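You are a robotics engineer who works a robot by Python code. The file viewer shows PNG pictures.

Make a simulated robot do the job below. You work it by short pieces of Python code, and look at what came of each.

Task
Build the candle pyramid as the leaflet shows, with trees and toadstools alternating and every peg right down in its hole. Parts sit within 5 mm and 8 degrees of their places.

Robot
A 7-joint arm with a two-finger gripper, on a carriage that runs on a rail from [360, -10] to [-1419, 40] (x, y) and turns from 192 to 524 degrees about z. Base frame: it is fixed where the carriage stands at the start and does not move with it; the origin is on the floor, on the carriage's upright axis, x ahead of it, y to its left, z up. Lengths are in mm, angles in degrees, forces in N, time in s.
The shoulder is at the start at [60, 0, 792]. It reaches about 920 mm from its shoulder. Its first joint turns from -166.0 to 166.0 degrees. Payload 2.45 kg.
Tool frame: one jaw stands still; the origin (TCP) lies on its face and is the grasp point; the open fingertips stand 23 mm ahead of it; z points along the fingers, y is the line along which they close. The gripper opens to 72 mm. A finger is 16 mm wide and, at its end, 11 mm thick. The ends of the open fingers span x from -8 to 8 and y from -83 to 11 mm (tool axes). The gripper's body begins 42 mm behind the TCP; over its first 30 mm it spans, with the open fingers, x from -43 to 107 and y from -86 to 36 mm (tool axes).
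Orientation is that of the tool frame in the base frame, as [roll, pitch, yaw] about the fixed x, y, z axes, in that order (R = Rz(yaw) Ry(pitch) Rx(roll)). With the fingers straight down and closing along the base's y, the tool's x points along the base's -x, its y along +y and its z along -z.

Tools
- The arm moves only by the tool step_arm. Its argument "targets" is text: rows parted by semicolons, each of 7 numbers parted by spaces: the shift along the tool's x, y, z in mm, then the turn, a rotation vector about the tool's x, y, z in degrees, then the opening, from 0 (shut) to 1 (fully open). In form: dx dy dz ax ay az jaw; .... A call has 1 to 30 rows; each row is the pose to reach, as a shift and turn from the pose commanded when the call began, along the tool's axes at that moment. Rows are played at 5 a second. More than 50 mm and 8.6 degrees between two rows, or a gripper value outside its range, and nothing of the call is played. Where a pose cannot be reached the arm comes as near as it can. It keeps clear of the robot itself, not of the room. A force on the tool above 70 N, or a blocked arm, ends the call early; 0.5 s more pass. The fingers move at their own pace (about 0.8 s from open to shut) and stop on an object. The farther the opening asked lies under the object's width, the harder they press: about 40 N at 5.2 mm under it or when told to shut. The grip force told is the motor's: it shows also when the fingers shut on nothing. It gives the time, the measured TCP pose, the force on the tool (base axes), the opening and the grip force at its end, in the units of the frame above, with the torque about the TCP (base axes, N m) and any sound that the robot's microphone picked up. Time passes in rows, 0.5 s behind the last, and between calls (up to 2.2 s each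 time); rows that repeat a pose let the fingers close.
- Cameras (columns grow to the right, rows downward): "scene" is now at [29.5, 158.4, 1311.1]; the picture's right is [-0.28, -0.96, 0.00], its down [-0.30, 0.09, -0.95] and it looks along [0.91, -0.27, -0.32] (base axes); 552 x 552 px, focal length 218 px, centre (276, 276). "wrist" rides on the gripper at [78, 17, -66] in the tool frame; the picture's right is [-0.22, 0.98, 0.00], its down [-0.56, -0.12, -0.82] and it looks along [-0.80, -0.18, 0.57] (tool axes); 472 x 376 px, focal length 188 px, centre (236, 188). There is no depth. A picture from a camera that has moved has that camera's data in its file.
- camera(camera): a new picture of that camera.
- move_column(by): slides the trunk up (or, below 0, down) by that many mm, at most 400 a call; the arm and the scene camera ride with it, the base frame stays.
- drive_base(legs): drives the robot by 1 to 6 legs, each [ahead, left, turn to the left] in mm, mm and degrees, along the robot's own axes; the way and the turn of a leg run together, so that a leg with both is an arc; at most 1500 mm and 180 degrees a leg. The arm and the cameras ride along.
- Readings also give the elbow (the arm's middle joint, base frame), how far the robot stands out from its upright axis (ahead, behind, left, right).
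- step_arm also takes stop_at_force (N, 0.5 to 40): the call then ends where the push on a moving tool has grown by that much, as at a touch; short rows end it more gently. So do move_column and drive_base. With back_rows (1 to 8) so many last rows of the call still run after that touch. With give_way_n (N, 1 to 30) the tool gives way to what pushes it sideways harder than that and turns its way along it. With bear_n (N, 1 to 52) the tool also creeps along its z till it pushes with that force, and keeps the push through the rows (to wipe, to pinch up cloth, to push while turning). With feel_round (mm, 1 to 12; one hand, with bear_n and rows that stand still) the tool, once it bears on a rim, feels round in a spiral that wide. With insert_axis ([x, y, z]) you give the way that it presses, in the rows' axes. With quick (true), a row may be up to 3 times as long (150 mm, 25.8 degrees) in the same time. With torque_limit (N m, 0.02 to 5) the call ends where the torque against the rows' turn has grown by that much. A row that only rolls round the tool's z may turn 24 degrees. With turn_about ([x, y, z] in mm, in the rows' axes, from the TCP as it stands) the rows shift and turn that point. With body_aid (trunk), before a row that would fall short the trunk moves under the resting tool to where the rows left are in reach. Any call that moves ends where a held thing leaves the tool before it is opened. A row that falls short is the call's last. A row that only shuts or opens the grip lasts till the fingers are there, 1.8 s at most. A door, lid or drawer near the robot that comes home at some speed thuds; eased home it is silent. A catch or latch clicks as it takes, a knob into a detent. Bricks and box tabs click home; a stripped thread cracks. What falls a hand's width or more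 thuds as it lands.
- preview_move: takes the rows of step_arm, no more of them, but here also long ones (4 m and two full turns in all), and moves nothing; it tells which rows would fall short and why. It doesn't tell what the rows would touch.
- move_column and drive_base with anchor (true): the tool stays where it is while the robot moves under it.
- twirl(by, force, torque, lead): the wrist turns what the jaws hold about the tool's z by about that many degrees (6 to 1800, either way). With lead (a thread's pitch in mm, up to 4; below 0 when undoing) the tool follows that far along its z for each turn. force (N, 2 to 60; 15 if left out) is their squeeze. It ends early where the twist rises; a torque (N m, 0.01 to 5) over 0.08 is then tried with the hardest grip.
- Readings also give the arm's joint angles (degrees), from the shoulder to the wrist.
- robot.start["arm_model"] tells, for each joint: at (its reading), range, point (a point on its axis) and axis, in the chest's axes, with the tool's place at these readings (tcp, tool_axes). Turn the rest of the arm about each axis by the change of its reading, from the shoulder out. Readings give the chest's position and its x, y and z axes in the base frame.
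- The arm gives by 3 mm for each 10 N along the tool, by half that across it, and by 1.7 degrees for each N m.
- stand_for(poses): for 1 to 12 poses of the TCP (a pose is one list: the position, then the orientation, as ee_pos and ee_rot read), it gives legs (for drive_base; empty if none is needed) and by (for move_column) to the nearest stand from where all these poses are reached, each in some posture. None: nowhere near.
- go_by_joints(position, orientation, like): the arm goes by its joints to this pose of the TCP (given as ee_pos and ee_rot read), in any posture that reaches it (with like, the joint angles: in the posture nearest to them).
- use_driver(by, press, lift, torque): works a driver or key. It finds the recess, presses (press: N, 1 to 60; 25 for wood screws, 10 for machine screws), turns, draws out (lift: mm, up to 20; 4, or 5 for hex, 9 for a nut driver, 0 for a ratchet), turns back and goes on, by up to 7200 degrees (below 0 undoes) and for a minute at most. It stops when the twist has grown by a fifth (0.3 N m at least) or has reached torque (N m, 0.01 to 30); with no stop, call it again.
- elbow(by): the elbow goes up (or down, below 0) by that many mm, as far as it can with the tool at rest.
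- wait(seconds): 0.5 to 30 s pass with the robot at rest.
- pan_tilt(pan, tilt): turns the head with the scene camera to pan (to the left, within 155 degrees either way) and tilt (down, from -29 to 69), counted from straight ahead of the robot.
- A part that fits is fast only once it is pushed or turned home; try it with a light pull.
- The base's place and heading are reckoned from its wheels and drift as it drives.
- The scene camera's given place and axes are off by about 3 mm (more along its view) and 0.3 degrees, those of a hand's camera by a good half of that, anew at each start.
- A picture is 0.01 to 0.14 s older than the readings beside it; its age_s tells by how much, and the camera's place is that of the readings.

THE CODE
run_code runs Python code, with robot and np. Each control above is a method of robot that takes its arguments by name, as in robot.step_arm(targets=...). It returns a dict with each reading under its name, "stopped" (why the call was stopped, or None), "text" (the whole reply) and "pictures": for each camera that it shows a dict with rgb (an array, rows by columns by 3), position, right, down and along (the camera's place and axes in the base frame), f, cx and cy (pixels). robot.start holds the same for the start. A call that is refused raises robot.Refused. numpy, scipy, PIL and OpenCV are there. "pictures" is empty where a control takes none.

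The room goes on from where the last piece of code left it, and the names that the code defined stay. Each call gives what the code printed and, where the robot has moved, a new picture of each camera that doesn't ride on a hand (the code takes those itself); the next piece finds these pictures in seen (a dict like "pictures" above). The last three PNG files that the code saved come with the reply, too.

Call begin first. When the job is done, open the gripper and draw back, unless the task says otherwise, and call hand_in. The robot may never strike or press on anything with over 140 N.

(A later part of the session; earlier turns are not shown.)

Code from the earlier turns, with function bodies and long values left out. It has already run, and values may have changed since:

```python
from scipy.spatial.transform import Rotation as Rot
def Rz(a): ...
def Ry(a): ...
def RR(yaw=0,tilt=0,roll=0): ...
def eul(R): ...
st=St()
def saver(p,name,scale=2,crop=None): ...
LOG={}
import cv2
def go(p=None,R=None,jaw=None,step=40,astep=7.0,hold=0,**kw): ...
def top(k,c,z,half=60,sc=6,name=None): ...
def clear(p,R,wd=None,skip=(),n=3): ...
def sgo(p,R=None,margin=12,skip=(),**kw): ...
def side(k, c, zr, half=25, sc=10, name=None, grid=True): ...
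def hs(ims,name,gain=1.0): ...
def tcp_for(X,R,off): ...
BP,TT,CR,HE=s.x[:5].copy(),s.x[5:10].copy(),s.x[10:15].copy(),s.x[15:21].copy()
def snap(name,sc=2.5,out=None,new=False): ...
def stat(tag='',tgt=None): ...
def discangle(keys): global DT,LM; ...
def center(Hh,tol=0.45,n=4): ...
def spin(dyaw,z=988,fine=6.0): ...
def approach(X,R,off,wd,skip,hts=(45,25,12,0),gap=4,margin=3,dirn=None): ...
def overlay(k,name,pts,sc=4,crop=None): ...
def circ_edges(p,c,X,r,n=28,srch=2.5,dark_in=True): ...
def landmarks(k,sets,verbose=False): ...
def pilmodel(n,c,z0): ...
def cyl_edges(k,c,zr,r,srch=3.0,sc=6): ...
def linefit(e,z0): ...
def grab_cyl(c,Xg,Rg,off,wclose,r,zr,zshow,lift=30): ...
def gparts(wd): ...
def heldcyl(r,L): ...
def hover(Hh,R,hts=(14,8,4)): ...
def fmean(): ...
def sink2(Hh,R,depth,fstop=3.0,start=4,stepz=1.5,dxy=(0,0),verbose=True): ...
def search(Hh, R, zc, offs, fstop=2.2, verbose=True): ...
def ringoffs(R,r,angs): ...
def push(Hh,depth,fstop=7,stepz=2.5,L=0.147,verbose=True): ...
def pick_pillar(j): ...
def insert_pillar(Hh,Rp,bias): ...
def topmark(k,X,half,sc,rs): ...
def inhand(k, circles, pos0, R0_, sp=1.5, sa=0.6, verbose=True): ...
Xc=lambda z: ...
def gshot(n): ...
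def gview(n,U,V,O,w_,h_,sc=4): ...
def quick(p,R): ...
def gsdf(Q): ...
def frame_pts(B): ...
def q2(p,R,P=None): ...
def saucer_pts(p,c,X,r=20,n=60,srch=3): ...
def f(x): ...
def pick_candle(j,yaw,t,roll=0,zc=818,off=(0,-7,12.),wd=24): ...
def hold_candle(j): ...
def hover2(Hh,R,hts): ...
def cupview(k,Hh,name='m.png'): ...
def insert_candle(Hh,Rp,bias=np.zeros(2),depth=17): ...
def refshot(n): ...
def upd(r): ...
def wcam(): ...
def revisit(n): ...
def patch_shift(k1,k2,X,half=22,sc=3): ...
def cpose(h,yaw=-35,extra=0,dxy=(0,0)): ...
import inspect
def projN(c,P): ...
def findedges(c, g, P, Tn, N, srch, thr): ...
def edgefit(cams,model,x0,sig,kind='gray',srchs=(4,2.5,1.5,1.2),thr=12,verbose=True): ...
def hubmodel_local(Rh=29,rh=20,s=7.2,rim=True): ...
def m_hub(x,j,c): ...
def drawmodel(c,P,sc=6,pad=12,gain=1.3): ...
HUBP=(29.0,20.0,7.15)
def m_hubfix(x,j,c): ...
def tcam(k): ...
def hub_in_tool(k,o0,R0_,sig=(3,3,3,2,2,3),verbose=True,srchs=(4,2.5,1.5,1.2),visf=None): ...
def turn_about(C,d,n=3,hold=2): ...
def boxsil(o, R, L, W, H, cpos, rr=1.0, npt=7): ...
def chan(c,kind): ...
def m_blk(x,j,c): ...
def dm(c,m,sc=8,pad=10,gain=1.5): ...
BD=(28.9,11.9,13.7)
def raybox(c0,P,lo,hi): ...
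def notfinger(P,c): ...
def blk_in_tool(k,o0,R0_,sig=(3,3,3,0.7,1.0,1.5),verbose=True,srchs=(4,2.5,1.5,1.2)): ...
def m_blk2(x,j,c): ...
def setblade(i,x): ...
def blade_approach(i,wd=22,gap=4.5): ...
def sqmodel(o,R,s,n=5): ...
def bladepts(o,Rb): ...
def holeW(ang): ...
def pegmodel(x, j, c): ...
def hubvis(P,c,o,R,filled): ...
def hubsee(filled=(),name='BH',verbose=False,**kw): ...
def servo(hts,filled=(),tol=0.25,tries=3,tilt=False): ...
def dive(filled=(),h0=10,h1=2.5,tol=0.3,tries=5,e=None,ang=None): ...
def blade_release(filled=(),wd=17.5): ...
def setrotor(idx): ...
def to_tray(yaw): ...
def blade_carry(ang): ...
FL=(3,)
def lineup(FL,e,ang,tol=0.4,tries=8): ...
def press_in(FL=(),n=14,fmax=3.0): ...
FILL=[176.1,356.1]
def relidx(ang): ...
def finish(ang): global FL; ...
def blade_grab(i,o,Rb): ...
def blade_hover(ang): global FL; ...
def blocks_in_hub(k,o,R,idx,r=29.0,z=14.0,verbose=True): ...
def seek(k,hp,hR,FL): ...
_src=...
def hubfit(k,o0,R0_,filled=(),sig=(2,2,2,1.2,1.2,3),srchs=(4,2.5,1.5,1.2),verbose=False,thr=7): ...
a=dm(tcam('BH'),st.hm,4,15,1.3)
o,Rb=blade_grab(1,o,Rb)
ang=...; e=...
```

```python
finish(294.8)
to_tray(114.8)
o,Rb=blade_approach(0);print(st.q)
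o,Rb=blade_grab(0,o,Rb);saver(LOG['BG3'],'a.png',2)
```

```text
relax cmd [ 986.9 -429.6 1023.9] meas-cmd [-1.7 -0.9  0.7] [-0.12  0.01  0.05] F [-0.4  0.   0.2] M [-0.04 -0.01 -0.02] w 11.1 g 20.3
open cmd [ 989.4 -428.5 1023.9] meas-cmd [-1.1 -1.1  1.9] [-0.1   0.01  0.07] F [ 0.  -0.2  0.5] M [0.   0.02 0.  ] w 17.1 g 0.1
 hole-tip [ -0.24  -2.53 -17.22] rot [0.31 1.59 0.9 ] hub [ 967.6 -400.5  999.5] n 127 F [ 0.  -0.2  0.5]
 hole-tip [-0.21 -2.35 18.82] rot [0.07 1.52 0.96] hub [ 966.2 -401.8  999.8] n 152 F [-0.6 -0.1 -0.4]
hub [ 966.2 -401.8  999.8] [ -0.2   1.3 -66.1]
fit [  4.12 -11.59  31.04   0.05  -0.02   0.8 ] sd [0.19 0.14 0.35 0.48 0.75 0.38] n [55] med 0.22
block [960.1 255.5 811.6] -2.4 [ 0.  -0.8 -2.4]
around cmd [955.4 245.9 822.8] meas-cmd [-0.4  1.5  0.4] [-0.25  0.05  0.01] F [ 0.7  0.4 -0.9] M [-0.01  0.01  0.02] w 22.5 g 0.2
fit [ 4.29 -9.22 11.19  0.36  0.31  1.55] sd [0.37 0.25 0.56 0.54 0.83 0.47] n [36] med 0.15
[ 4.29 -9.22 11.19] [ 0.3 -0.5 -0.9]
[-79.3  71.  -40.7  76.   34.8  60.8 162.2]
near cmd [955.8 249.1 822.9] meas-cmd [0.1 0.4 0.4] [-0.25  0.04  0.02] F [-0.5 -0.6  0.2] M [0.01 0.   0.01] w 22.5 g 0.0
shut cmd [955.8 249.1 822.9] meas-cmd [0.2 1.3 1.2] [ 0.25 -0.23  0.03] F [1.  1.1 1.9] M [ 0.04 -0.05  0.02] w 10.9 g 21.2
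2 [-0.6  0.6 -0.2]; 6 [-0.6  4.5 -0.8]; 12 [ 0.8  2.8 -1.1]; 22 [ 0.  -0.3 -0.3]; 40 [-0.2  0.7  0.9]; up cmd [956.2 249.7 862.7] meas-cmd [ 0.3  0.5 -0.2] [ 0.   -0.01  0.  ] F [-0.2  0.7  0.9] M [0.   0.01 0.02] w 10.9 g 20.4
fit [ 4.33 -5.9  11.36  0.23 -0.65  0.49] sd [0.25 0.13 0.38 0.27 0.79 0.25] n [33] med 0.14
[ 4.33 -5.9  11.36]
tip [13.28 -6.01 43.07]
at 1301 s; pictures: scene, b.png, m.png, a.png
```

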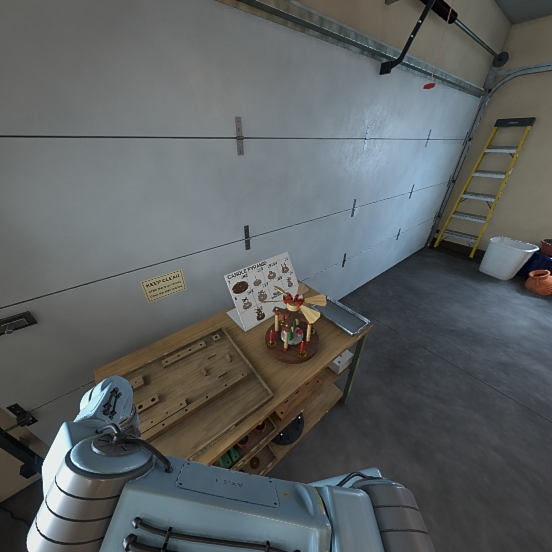

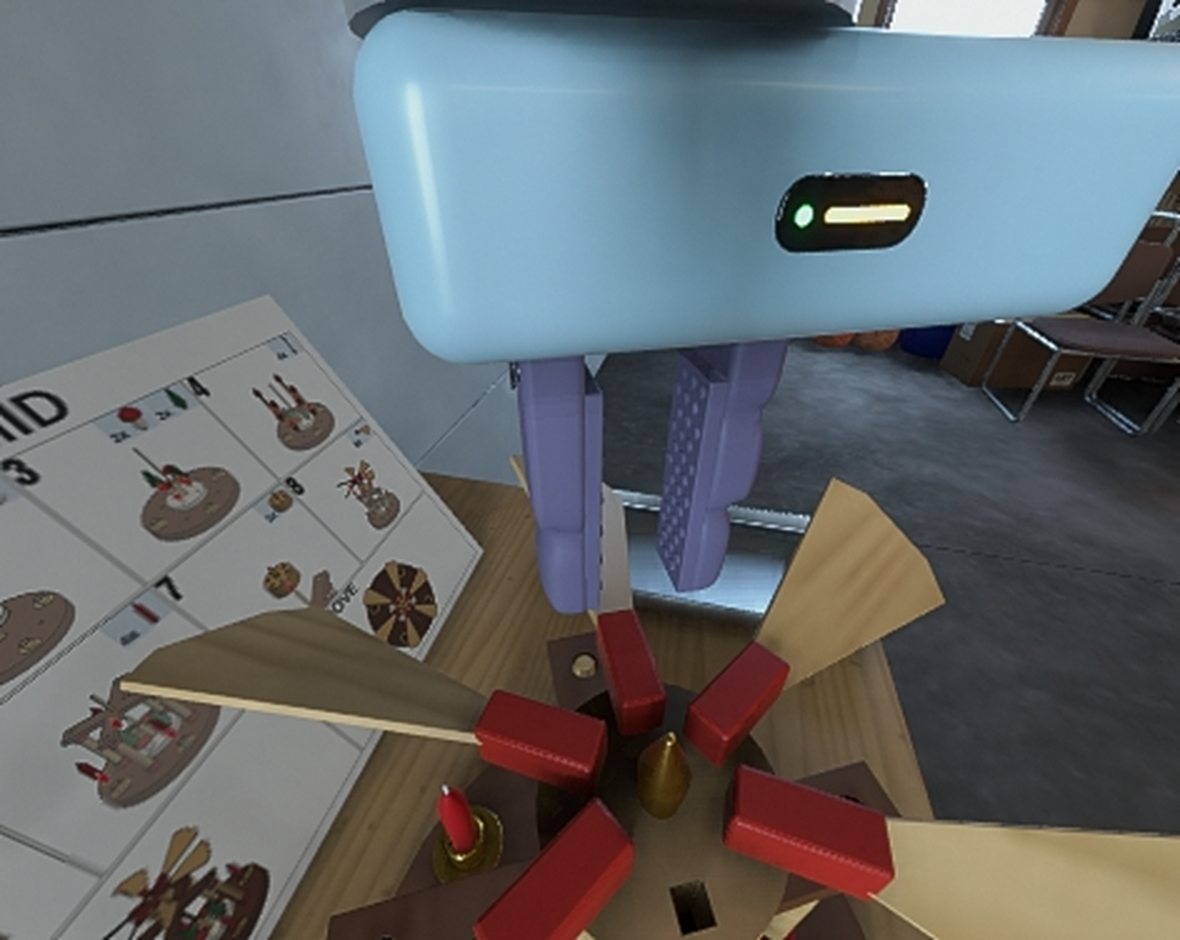

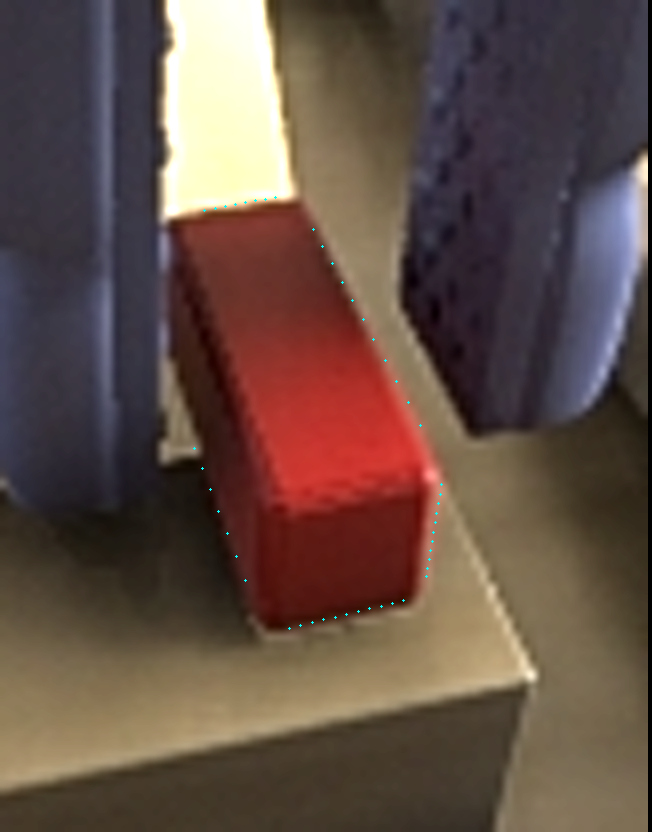

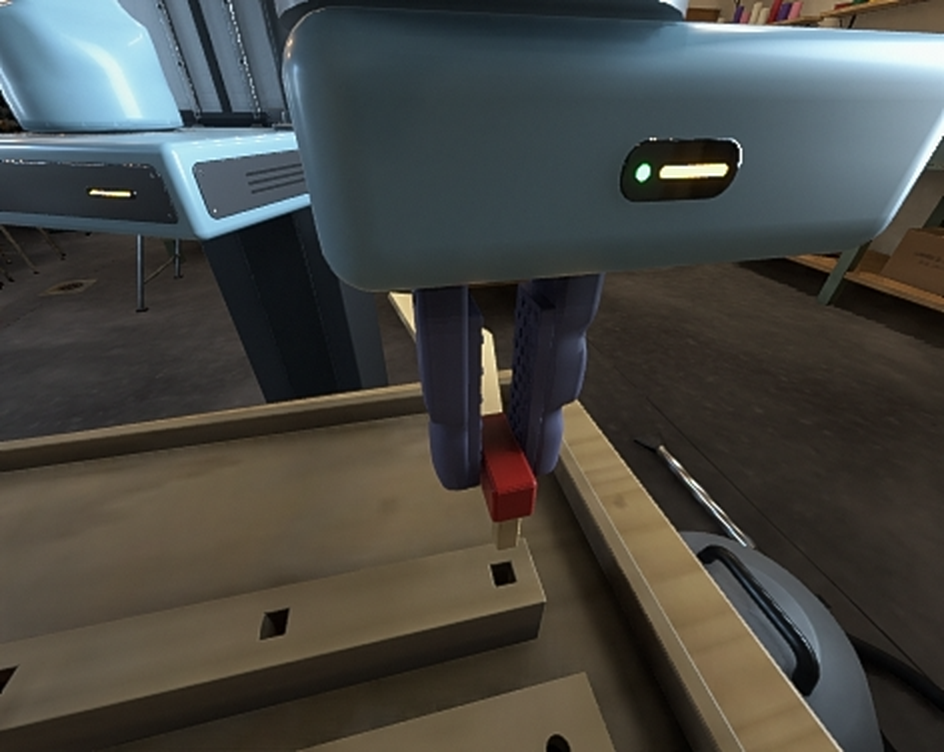

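```python
def blade_carry(ang):
    yaw=ang-180
    sgo(st.cp+[-15,0,70],hold=0)
    sgo([880,-170,1095],RR(-3.5,0,180),hold=3);snap('BK')
    t=st.tip
    xp=edgefit([tcam('BK')],pegmodel,[t[0],t[1],t[2],6.94,0],[0.3,0.5,0.5,0.05,0.01],kind='wood',srchs=(2.5,1.5,1.2),thr=5)
    if np.linalg.norm(xp[:3]-t)<1.2: st.tip=xp[:3].copy()
    R=RR(yaw,0,180);p=tcp_for(holeW(ang)+[0,0,60],R,st.tip)
    sgo(p,RR(-35,0,180),hold=1,step=30);print(st.q)
    sgo(p,R,hold=2);print(st.q)
    sgo(tcp_for(holeW(ang)+[0,0,33],R,st.tip),R,hold=4,step=10,margin=8);stat('hover');print(st.q)
    snap('BH0')
e,ang=blade_hover(113.9)
e,ang=lineup(FL,e,ang)
if np.abs(e[:2]).max()<0.6: e,ang=press_in(FL,fmax=2.5)
hs([dm(tcam('BH'),st.hm,5,15,1.3)],'m.png');print(st.q)
```

```text
fit [13.18 -6.05 42.85  6.95  0.  ] sd [0.2  0.09 0.36 0.04 0.01] n [26] med 0.1
[-20.6  53.5 -52.4  61.3   9.9  98.4 130.8]
[-23.6  56.2 -60.9  62.6  15.4 101.7 156.5]
hover cmd [ 946.7 -374.5 1076.3] meas-cmd [-0.3 -0.7 -0.1] [-0.01 -0.1   0.1 ] F [ 0.2  0.1 -0.4] M [ 0.04  0.   -0.01] w 10.9 g 19.7
[-24.3  57.8 -60.7  65.3  19.   97.1 157. ]
FL (1, 4, 2, 5, 3)
fit [31.85 -6.66 73.88 -0.83  0.36 -0.21] sd [0.06 0.05 0.14 0.24 0.17 0.08] n [24, 67] med 0.21
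 hole-tip [-1.33 -0.73 30.68] rot [ 0.58 -1.02  0.33] hub [ 965.9 -400.9 1002.4] n 160 F [ 0.2  0.1 -0.4]
 hole-tip [ 0.21  0.24 12.16] rot [ 0.76 -1.37  0.34] hub [ 965.8 -401.2 1002.1] n 154 F [-0.3  0.4  0.5]
 hole-tip [ 0.04 -0.02  4.3 ] rot [ 0.48 -1.29  0.34] hub [ 965.9 -401.2 1001.7] n 143 F [ 0.4  0.3 -0.5]
 hole-tip [0.1  0.08 2.25] rot [ 0.57 -1.28  0.38] hub [ 965.8 -401.3 1001.7] n 139 F [ 0.2  0.2 -0.8]
 hole-tip [ 0.98 -0.29  0.21] rot [ 0.4  -1.29  0.29] hub [ 966.5 -401.9 1001.8] n 138 F [0.8 0.1 0. ]
 hole-tip [ 0.04  0.03 -1.8 ] rot [ 0.38 -1.38  0.36] hub [ 965.8 -401.2 1001.7] n 135 F [-0.2  0.3 -1. ]
 hole-tip [ 0.17  0.09 -3.84] rot [ 0.29 -1.41  0.32] hub [ 965.8 -401.3 1001.8] n 134 F [-0.3  0.1 -0.2]
 hole-tip [ 0.22  0.18 -5.83] rot [ 0.35 -1.26  0.22] hub [ 965.8 -401.4 1001.8] n 131 F [ 0.9 -1.1 -0.6]
 hole-tip [ 0.3   0.01 -8.19] rot [ 0.66 -1.31  0.33] hub [ 965.9 -401.4 1002.2] n 131 F [-0.6 -0.7 -0.3]
 hole-tip [  0.4    0.2  -10.01] rot [ 0.64 -1.63  0.13] hub [ 965.8 -401.6 1001.9] n 131 F [ 0.2 -0.3 -1. ]
 hole-tip [  0.46   0.17 -12.13] rot [ 0.61 -1.62  0.08] hub [ 965.9 -401.6 1002. ] n 133 F [-0.3 -0.3  0.2]
 hole-tip [  0.4    0.13 -14.12] rot [ 0.47 -1.31  0.09] hub [ 965.9 -401.5 1002.1] n 129 F [ 0.5  0.4 -0.2]
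 hole-tip [  0.45   0.39 -15.54] rot [ 0.54 -0.95  0.05] hub [ 965.7 -401.7 1001.6] n 129 F [-0.1 -0.5  0.2]
 hole-tip [  0.25   0.4  -17.81] rot [ 0.42 -0.16 -0.06] hub [ 965.6 -401.5 1002.2] n 127 F [-0.1 -0.1  1. ]
 hole-tip [  0.15   0.27 -17.84] rot [0.5  0.98 0.1 ] hub [ 965.7 -401.4 1000.6] n 125 F [0.3 0.2 3.7]
[-25.2  61.  -59.9  69.5  24.7  90.3 157.4]
at 1322 s; pictures: scene, a.png, m.png
```

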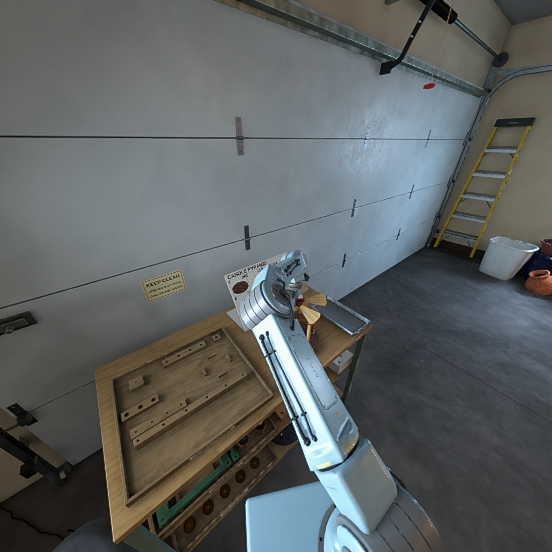

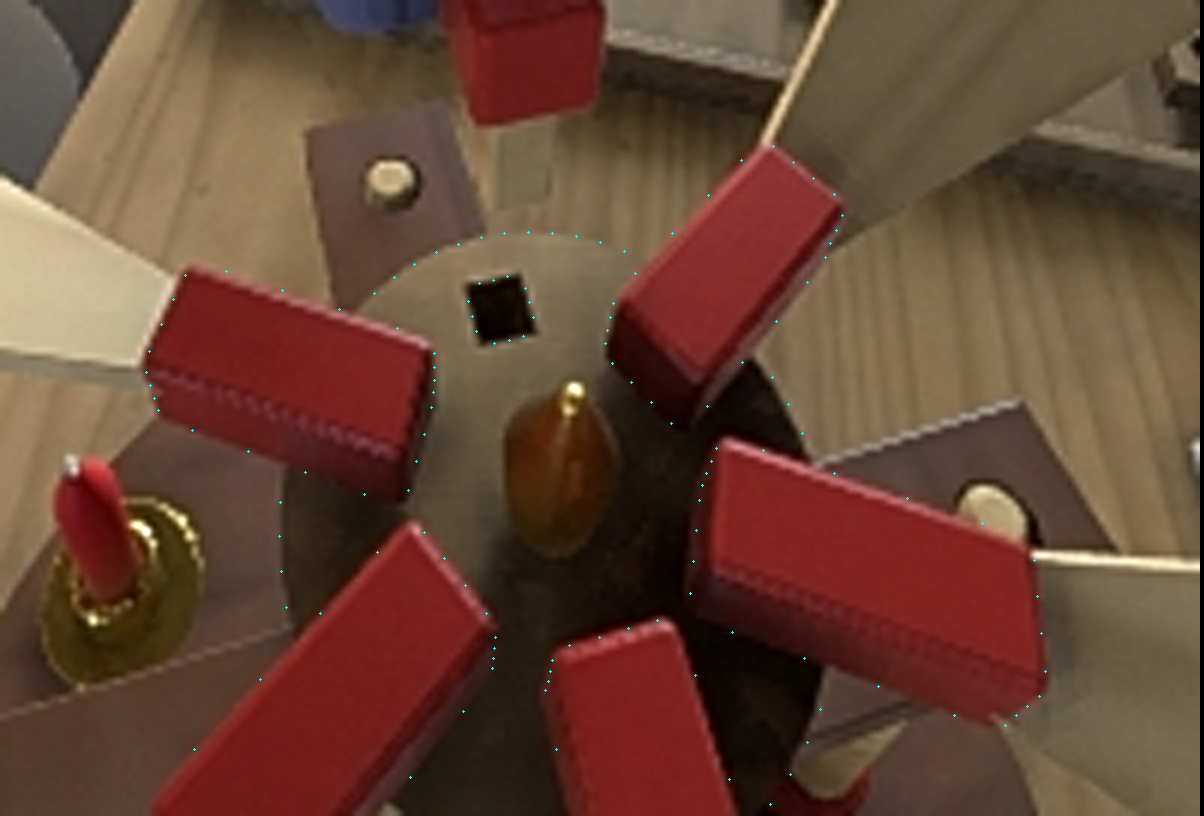

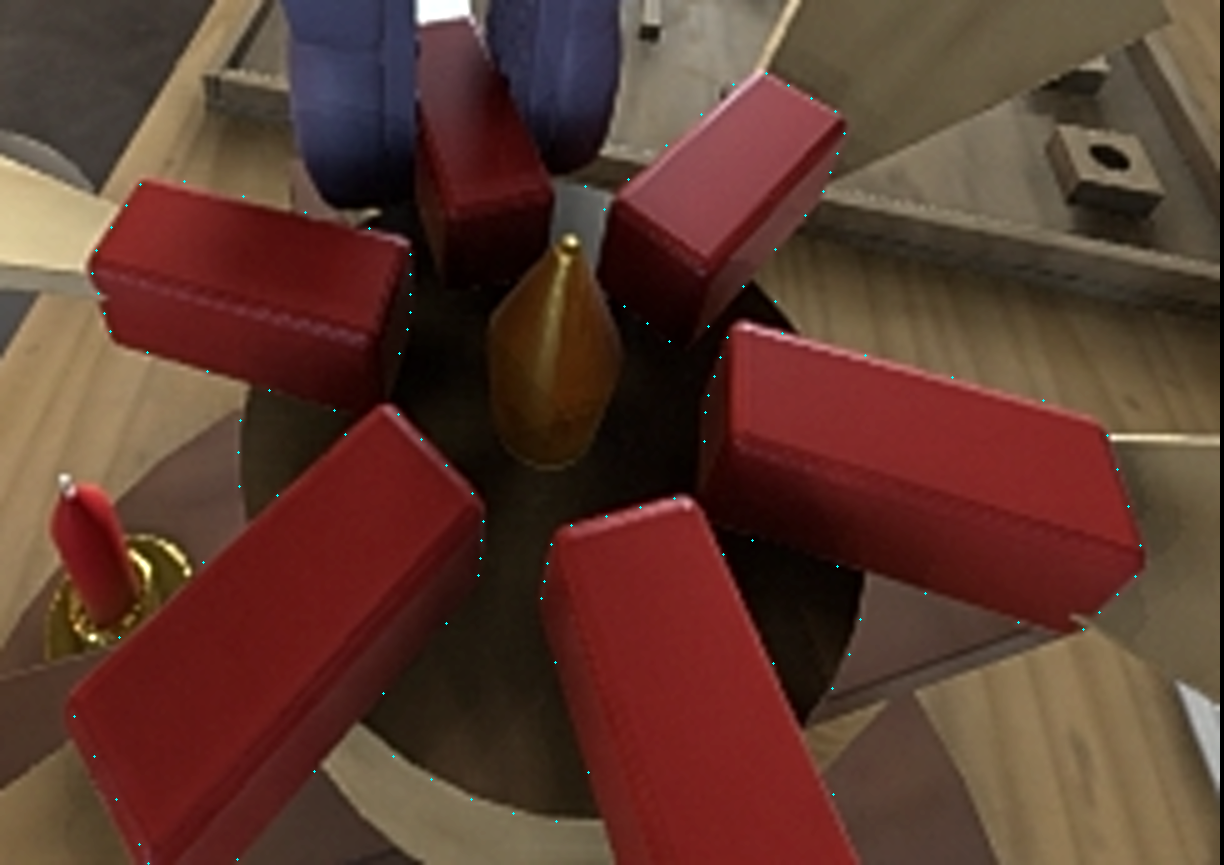

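```python
go(st.cp+[0,0,1.2],hold=2,meas=False);stat('ease')
turn_about(st.hubp.copy(),4.0,n=6,hold=3);stat('turned')
st.hubR=Rz(4)@st.hubR
e,ang=hubsee(FL);print(eul(st.hubR))
if e[2]>-17.3: e,ang=press_in(FL,n=2,fmax=2.0);go(st.cp+[0,0,1.0],hold=1,meas=False)
go(st.cp+[0,0,-1.0],hold=1,meas=False)
blade_release(FL)
FILL.append(113.9);setrotor(FL+(0,));print('hub',st.hubp.round(1),eul(st.hubR).round(1))
go(st.cp+[0,0,35],hold=4);hubsee(FL+(0,),'FIN0');print(eul(st.hubR).round(1));saver(LOG['FIN0'],'a.png',2.5)
```

```text
ease cmd [ 946.8 -373.3 1026.4] meas-cmd [ 0.2 -0.2 -1.8] [-0.12 -0.26  0.14] F [0.5 0.4 2.8] M [-0.03 -0.04  0.  ] w 10.9 g 19.8
turned cmd [ 944.9 -374.6 1026.4] meas-cmd [-0.2 -0.8 -1. ] [-0.17  0.21 -0.47] F [0.2 0.4 0.3] M [ 0.01 -0.04 -0.02] w 10.9 g 19.9
 hole-tip [  0.13   0.23 -17.86] rot [0.37 1.43 1.12] hub [ 965.4 -401.5 1002. ] n 125 F [0.2 0.4 0.3]
[ -0.47530376   1.47343782 116.88277038]
relax cmd [ 944.9 -374.6 1027. ] meas-cmd [ 1.8  0.  -0.2] [-0.06  0.24 -0.45] F [0.1 0.2 0. ] M [-0.03  0.02  0.  ] w 10.9 g 19.5
open cmd [ 942.5 -375.9 1027. ] meas-cmd [0.8 0.9 0.2] [-0.06  0.24 -0.45] F [-0.4 -1.  -0.3] M [0.01 0.02 0.02] w 17.4 g 0.0
 hole-tip [ -0.24  -2.33 -17.16] rot [0.46 0.7  0.77] hub [ 965.2 -401.2 1001.6] n 131 F [-0.4 -1.  -0.3]
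 hole-tip [ 0.55 -3.38 18.18] rot [1.05 0.71 0.78] hub [ 966.2 -400.5 1001.2] n 161 F [-0.1  0.4  0.1]
hub [ 966.2 -400.5 1001.2] [ -1.    0.7 116.9]
 hole-tip [-0.44 -5.27 51.92] rot [0.87 0.93 0.61] hub [ 966.1 -400.3 1002.4] n 166 F [0.1 0.5 0. ]
[ -0.8   0.9 117. ]
at 1331 s; pictures: scene, a.png
```

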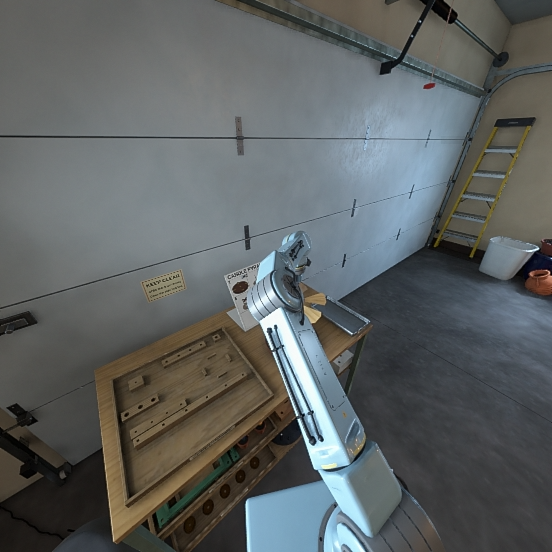

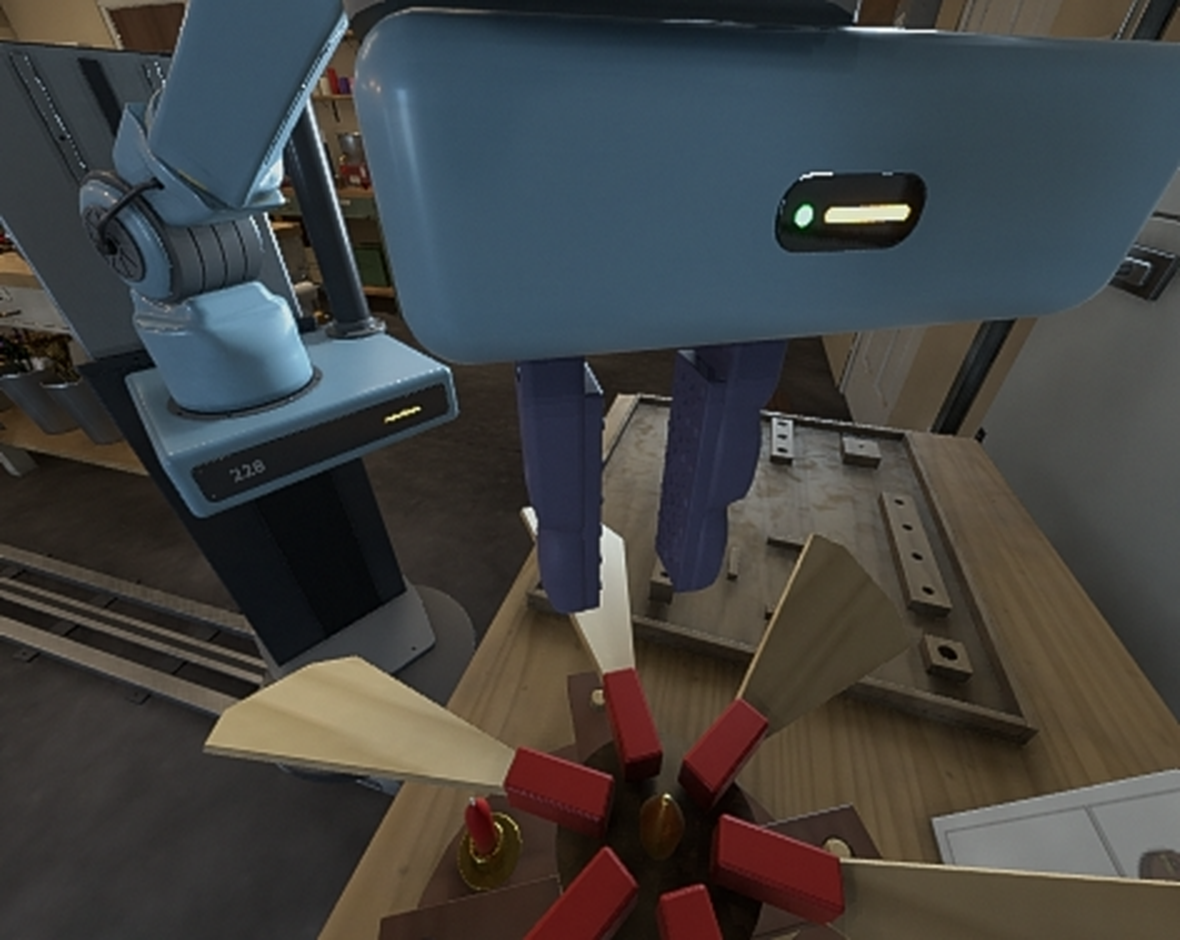

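```python
sgo(st.cp+[0,0,20],RR(-45,8,180),hold=0,margin=20)
R=RR(-33,28,180)
sgo([935,-385,1130],R,hold=4,margin=25,jaw=1.0);stat();print(st.q)
hubsee((0,1,2,3,4,5),'FIN1',verbose=True,srchs=(6,4,2.5,1.5,1.2));saver(LOG['FIN1'],'a.png',2.5)
o_=st.cR.T@(st.hubp-st.cp);R_=st.cR.T@st.hubR
blocks_in_hub('FIN1',o_,R_,range(6),r=29.2)
im=top('FIN1',st.hubp,1008,150,4).copy()
a0=eul(st.hubR)[2]
for k in range(6):
    a=np.radians(a0+60*k);cv2.line(im,(600,600),(int(600-np.sin(a)*580),int(600-np.cos(a)*580)),(0,255,255),1,cv2.LINE_AA)
hs([im],'m.png',1.3)
```

```text
cmd [ 935.5 -386.  1130.2] meas-cmd [ 0.1 -0.3  0.1] [ 0.04 -0.04 -0.02] F [0.2 0.1 0.2] M [ 0.01  0.04 -0.01] w 72.2 g 0.0
[-29.8  41.4 -55.3  87.3  39.   54.3 127.6]
fit [-30.03  -4.59 129.27  -1.29  -0.43  -0.23] sd [0.16 0.08 0.28 0.51 0.46 0.09] n [8, 126] med 0.3
 hole-tip [-58.57  -8.59  78.49] rot [ -5.68 -26.27  29.95] hub [ 966.9 -400.5 1002. ] n 167 F [0.2 0.1 0.2]
fit [30.7  -0.29  7.86 -0.35  4.3 ] sd [0.3  0.12 1.07 0.73 1.  ] n [42] med 0.12
fit [29.69 -0.35 11.55 -1.93  0.46] sd [0.2  0.12 0.97 0.54 0.92] n [50] med 0.1
fit [29.75 -0.06 13.86  0.14 -4.33] sd [0.11 0.07 0.8  0.38 0.77] n [54] med 0.14
fit [29.44 -0.17 15.64  0.43 -1.74] sd [0.13 0.08 0.77 0.4  0.77] n [54] med 0.08
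fit [30.04  0.67 10.04  0.   -0.06] sd [0.21 0.11 0.85 0.42 0.9 ] n [54] med 0.07
fit [31.17  0.26  6.72  0.8   5.  ] sd [0.33 0.08 1.08 0.39 1.09] n [54] med 0.09
at 1334 s; pictures: scene, a.png, m.png
```

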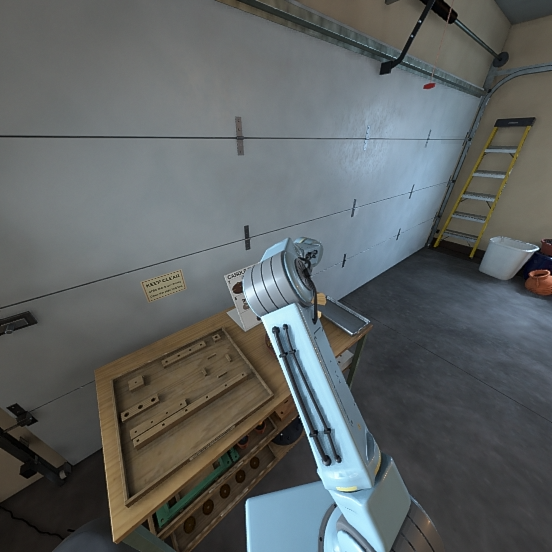

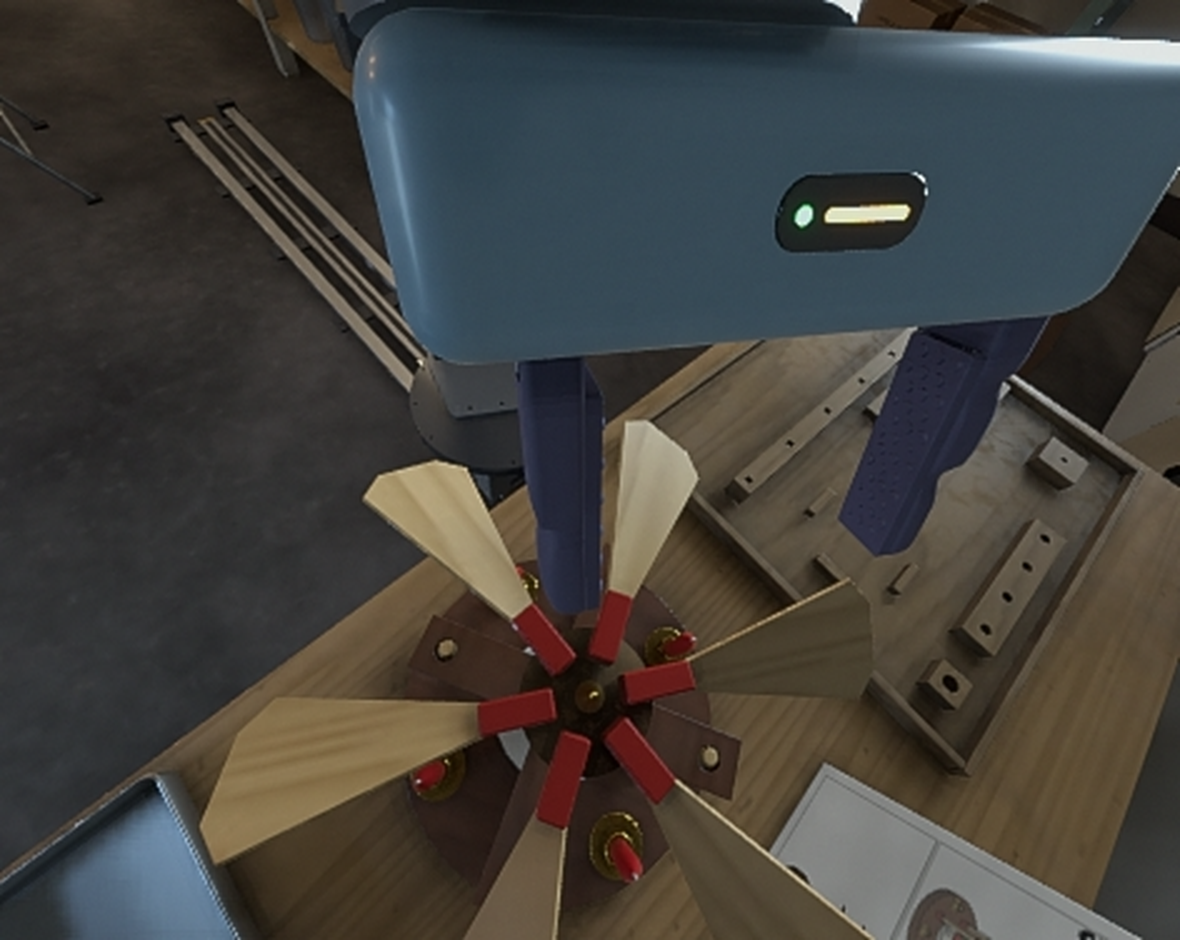

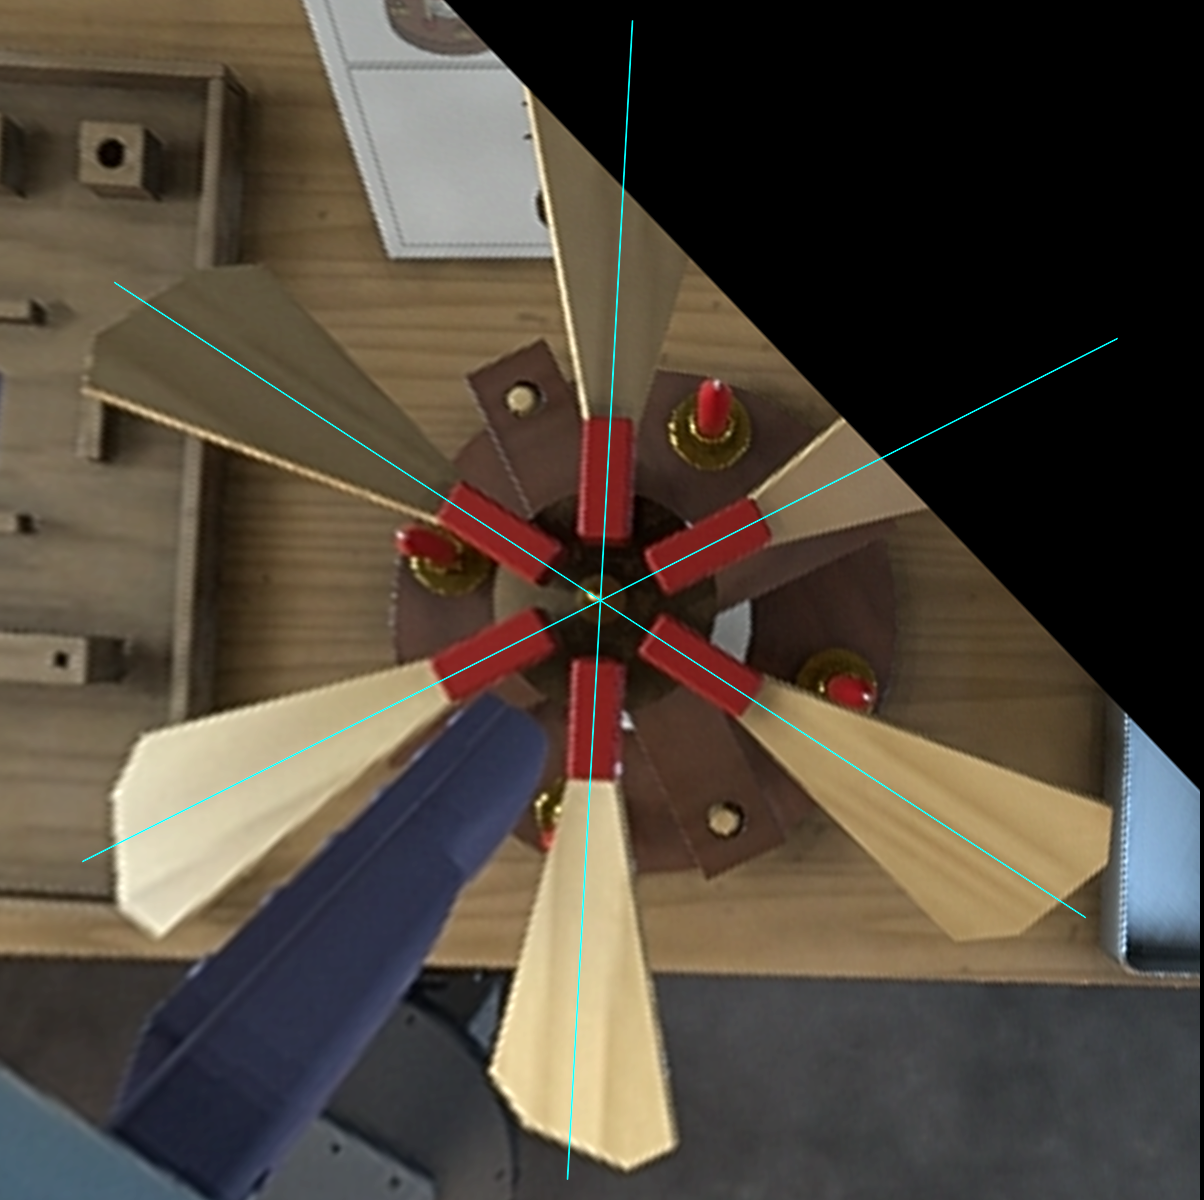

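```python
sgo([790,-290,1130],RR(-33,0,180),hold=0,margin=30)
for y in (27,87,147): sgo([790,-290,1130],RR(y,0,180),hold=0,margin=30)
print(st.q)
R=RR(-33,25,0)
u=np.array([np.cos(np.radians(-33)),np.sin(np.radians(-33))]);v=np.array([-u[1],u[0]])
P1=np.r_[BP[:2]-u*200+v*25,1010]
sgo(P1+[0,0,110],R,hold=0,margin=30);print(st.q)
sgo(P1,R,hold=4,margin=25,step=20);print(st.q);snap('FIN2',out='a.png')
a=side('FIN2',BP,(915,1050),75,8)
P2=np.r_[BP[:2]-u*200+v*25,875]
sgo(P2,R,hold=4,margin=20,step=20);print(st.q);snap('FIN3',out='b.png')
hs([a],'m.png',1.5)
```

```text
[ -9.9  19.  -16.3 104.3 -12.2  68.  -25.1]
[-15.5  12.2 -16.2 119.6  -1.8  27.1  -7.8]
[ -6.1  23.8  -5.9 127.8  10.6   4.   -8.3]
[  1.2  42.8   2.9 128.7  16.3 -19.2  -3.6]
at 1347 s; pictures: scene, a.png, b.png, m.png
```

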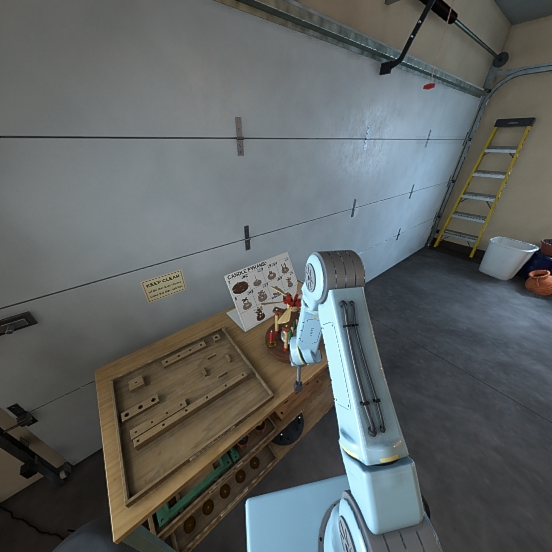

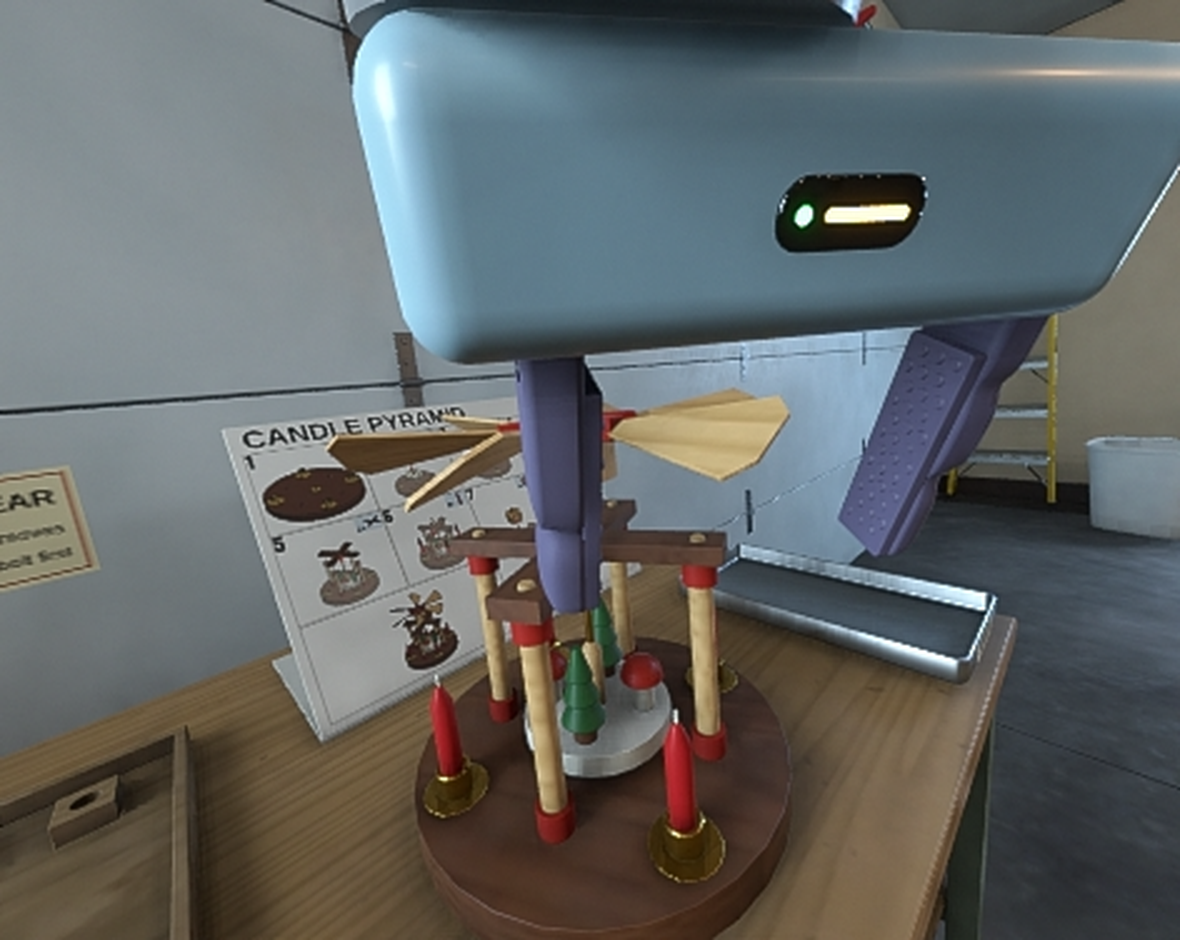

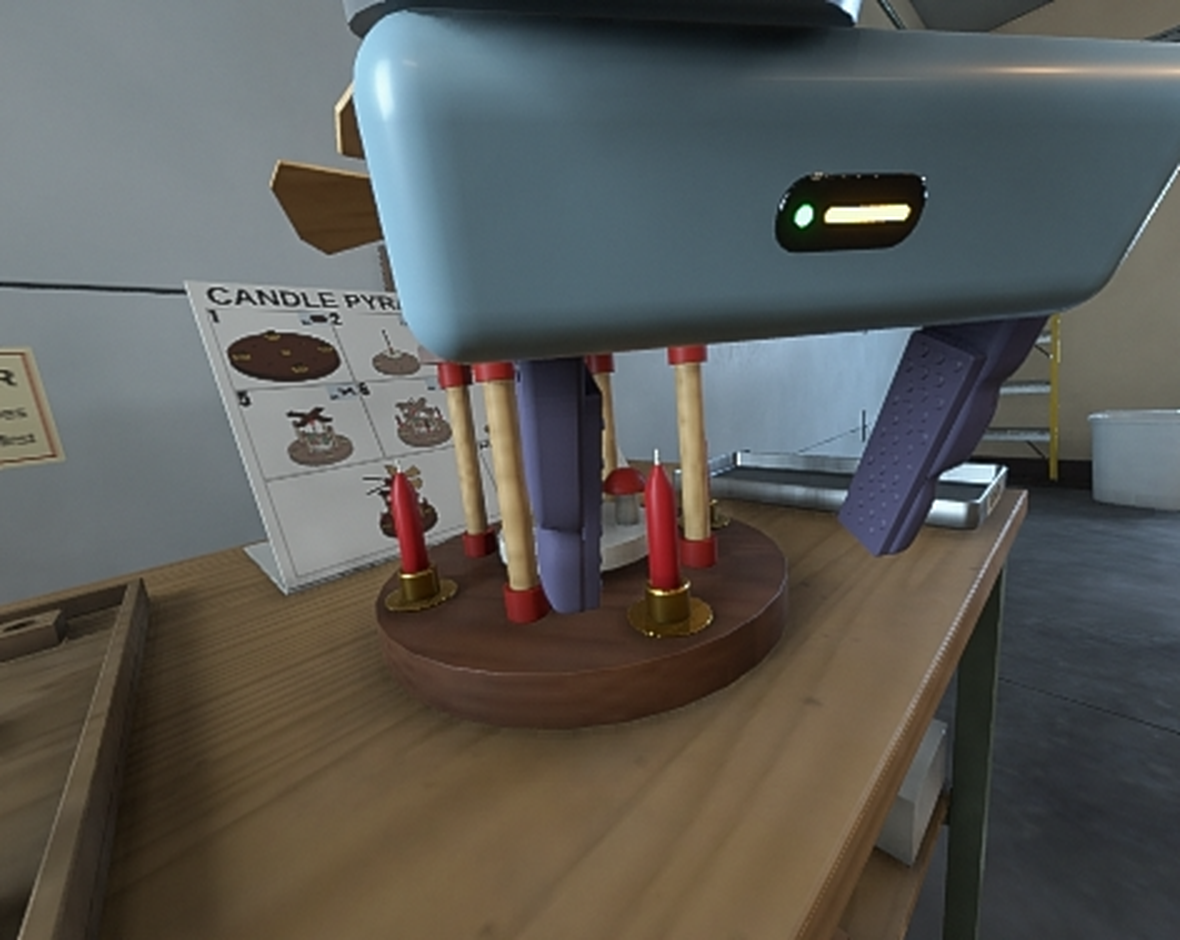

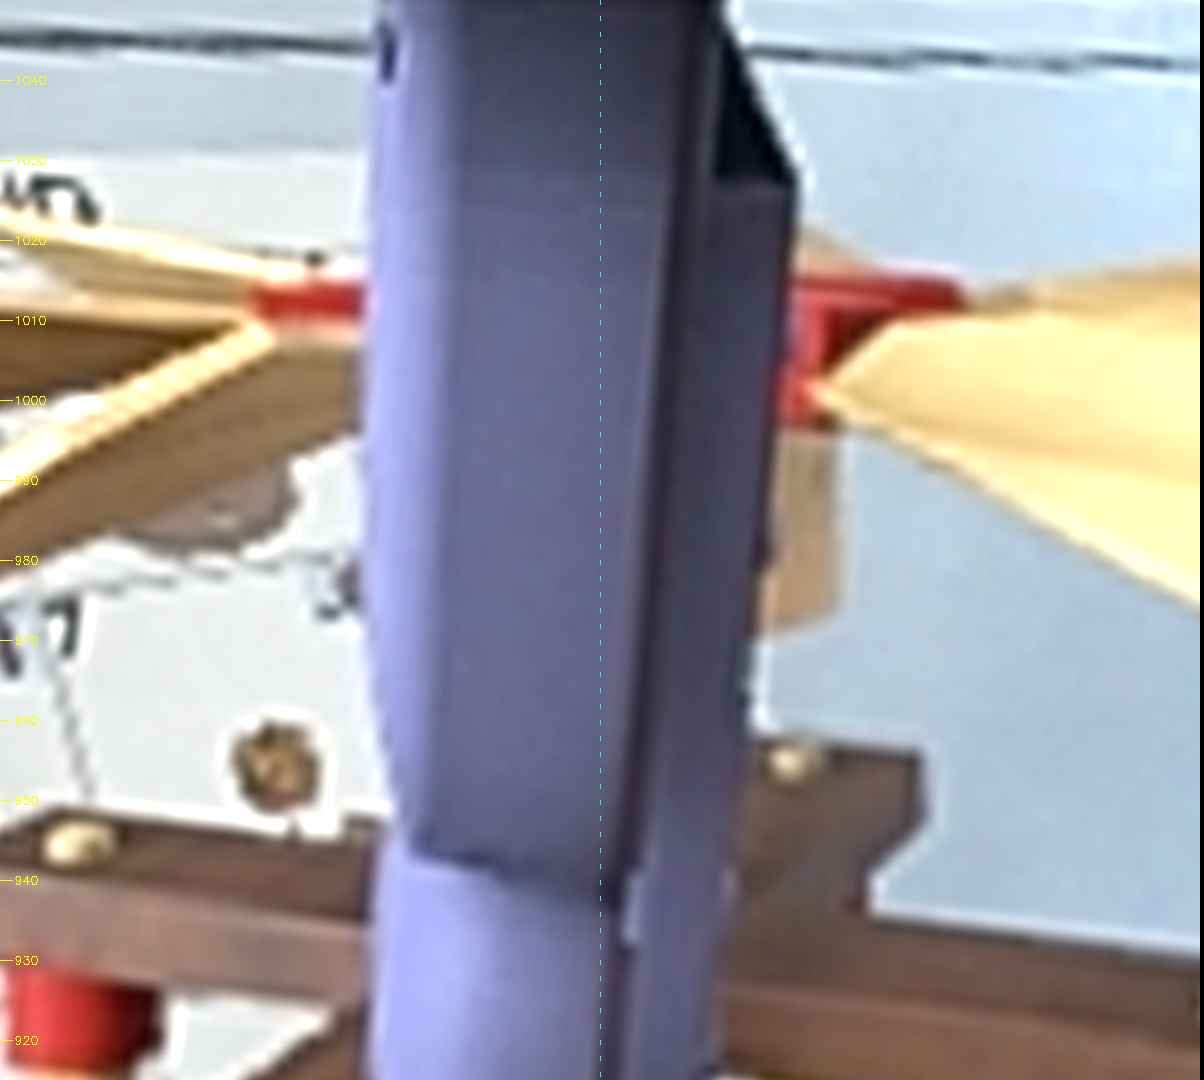

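```python
R=RR(-12,25,0)
P2=np.r_[BP[:2]-u*205+v*55,870]
sgo(P2,R,hold=4,margin=20,step=20);print(st.q);snap('FIN4')
P1=np.r_[BP[:2]-u*200+v*55,1012]
sgo(P1,R,hold=4,margin=20,step=20);print(st.q);snap('FIN5',out='a.png')
hs([side('FIN4',BP,(770,900),120,5)],'b.png',1.6)
hs([side('FIN5',BP,(905,1040),100,6)],'m.png',1.3)
```

```text
[  6.5  44.2  10.1 128.4   1.6 -18.2 -11.5]
[ 12.7  25.   17.3 125.6  -4.7   7.5 -16. ]
at 1351 s; pictures: scene, a.png, b.png, m.png
```

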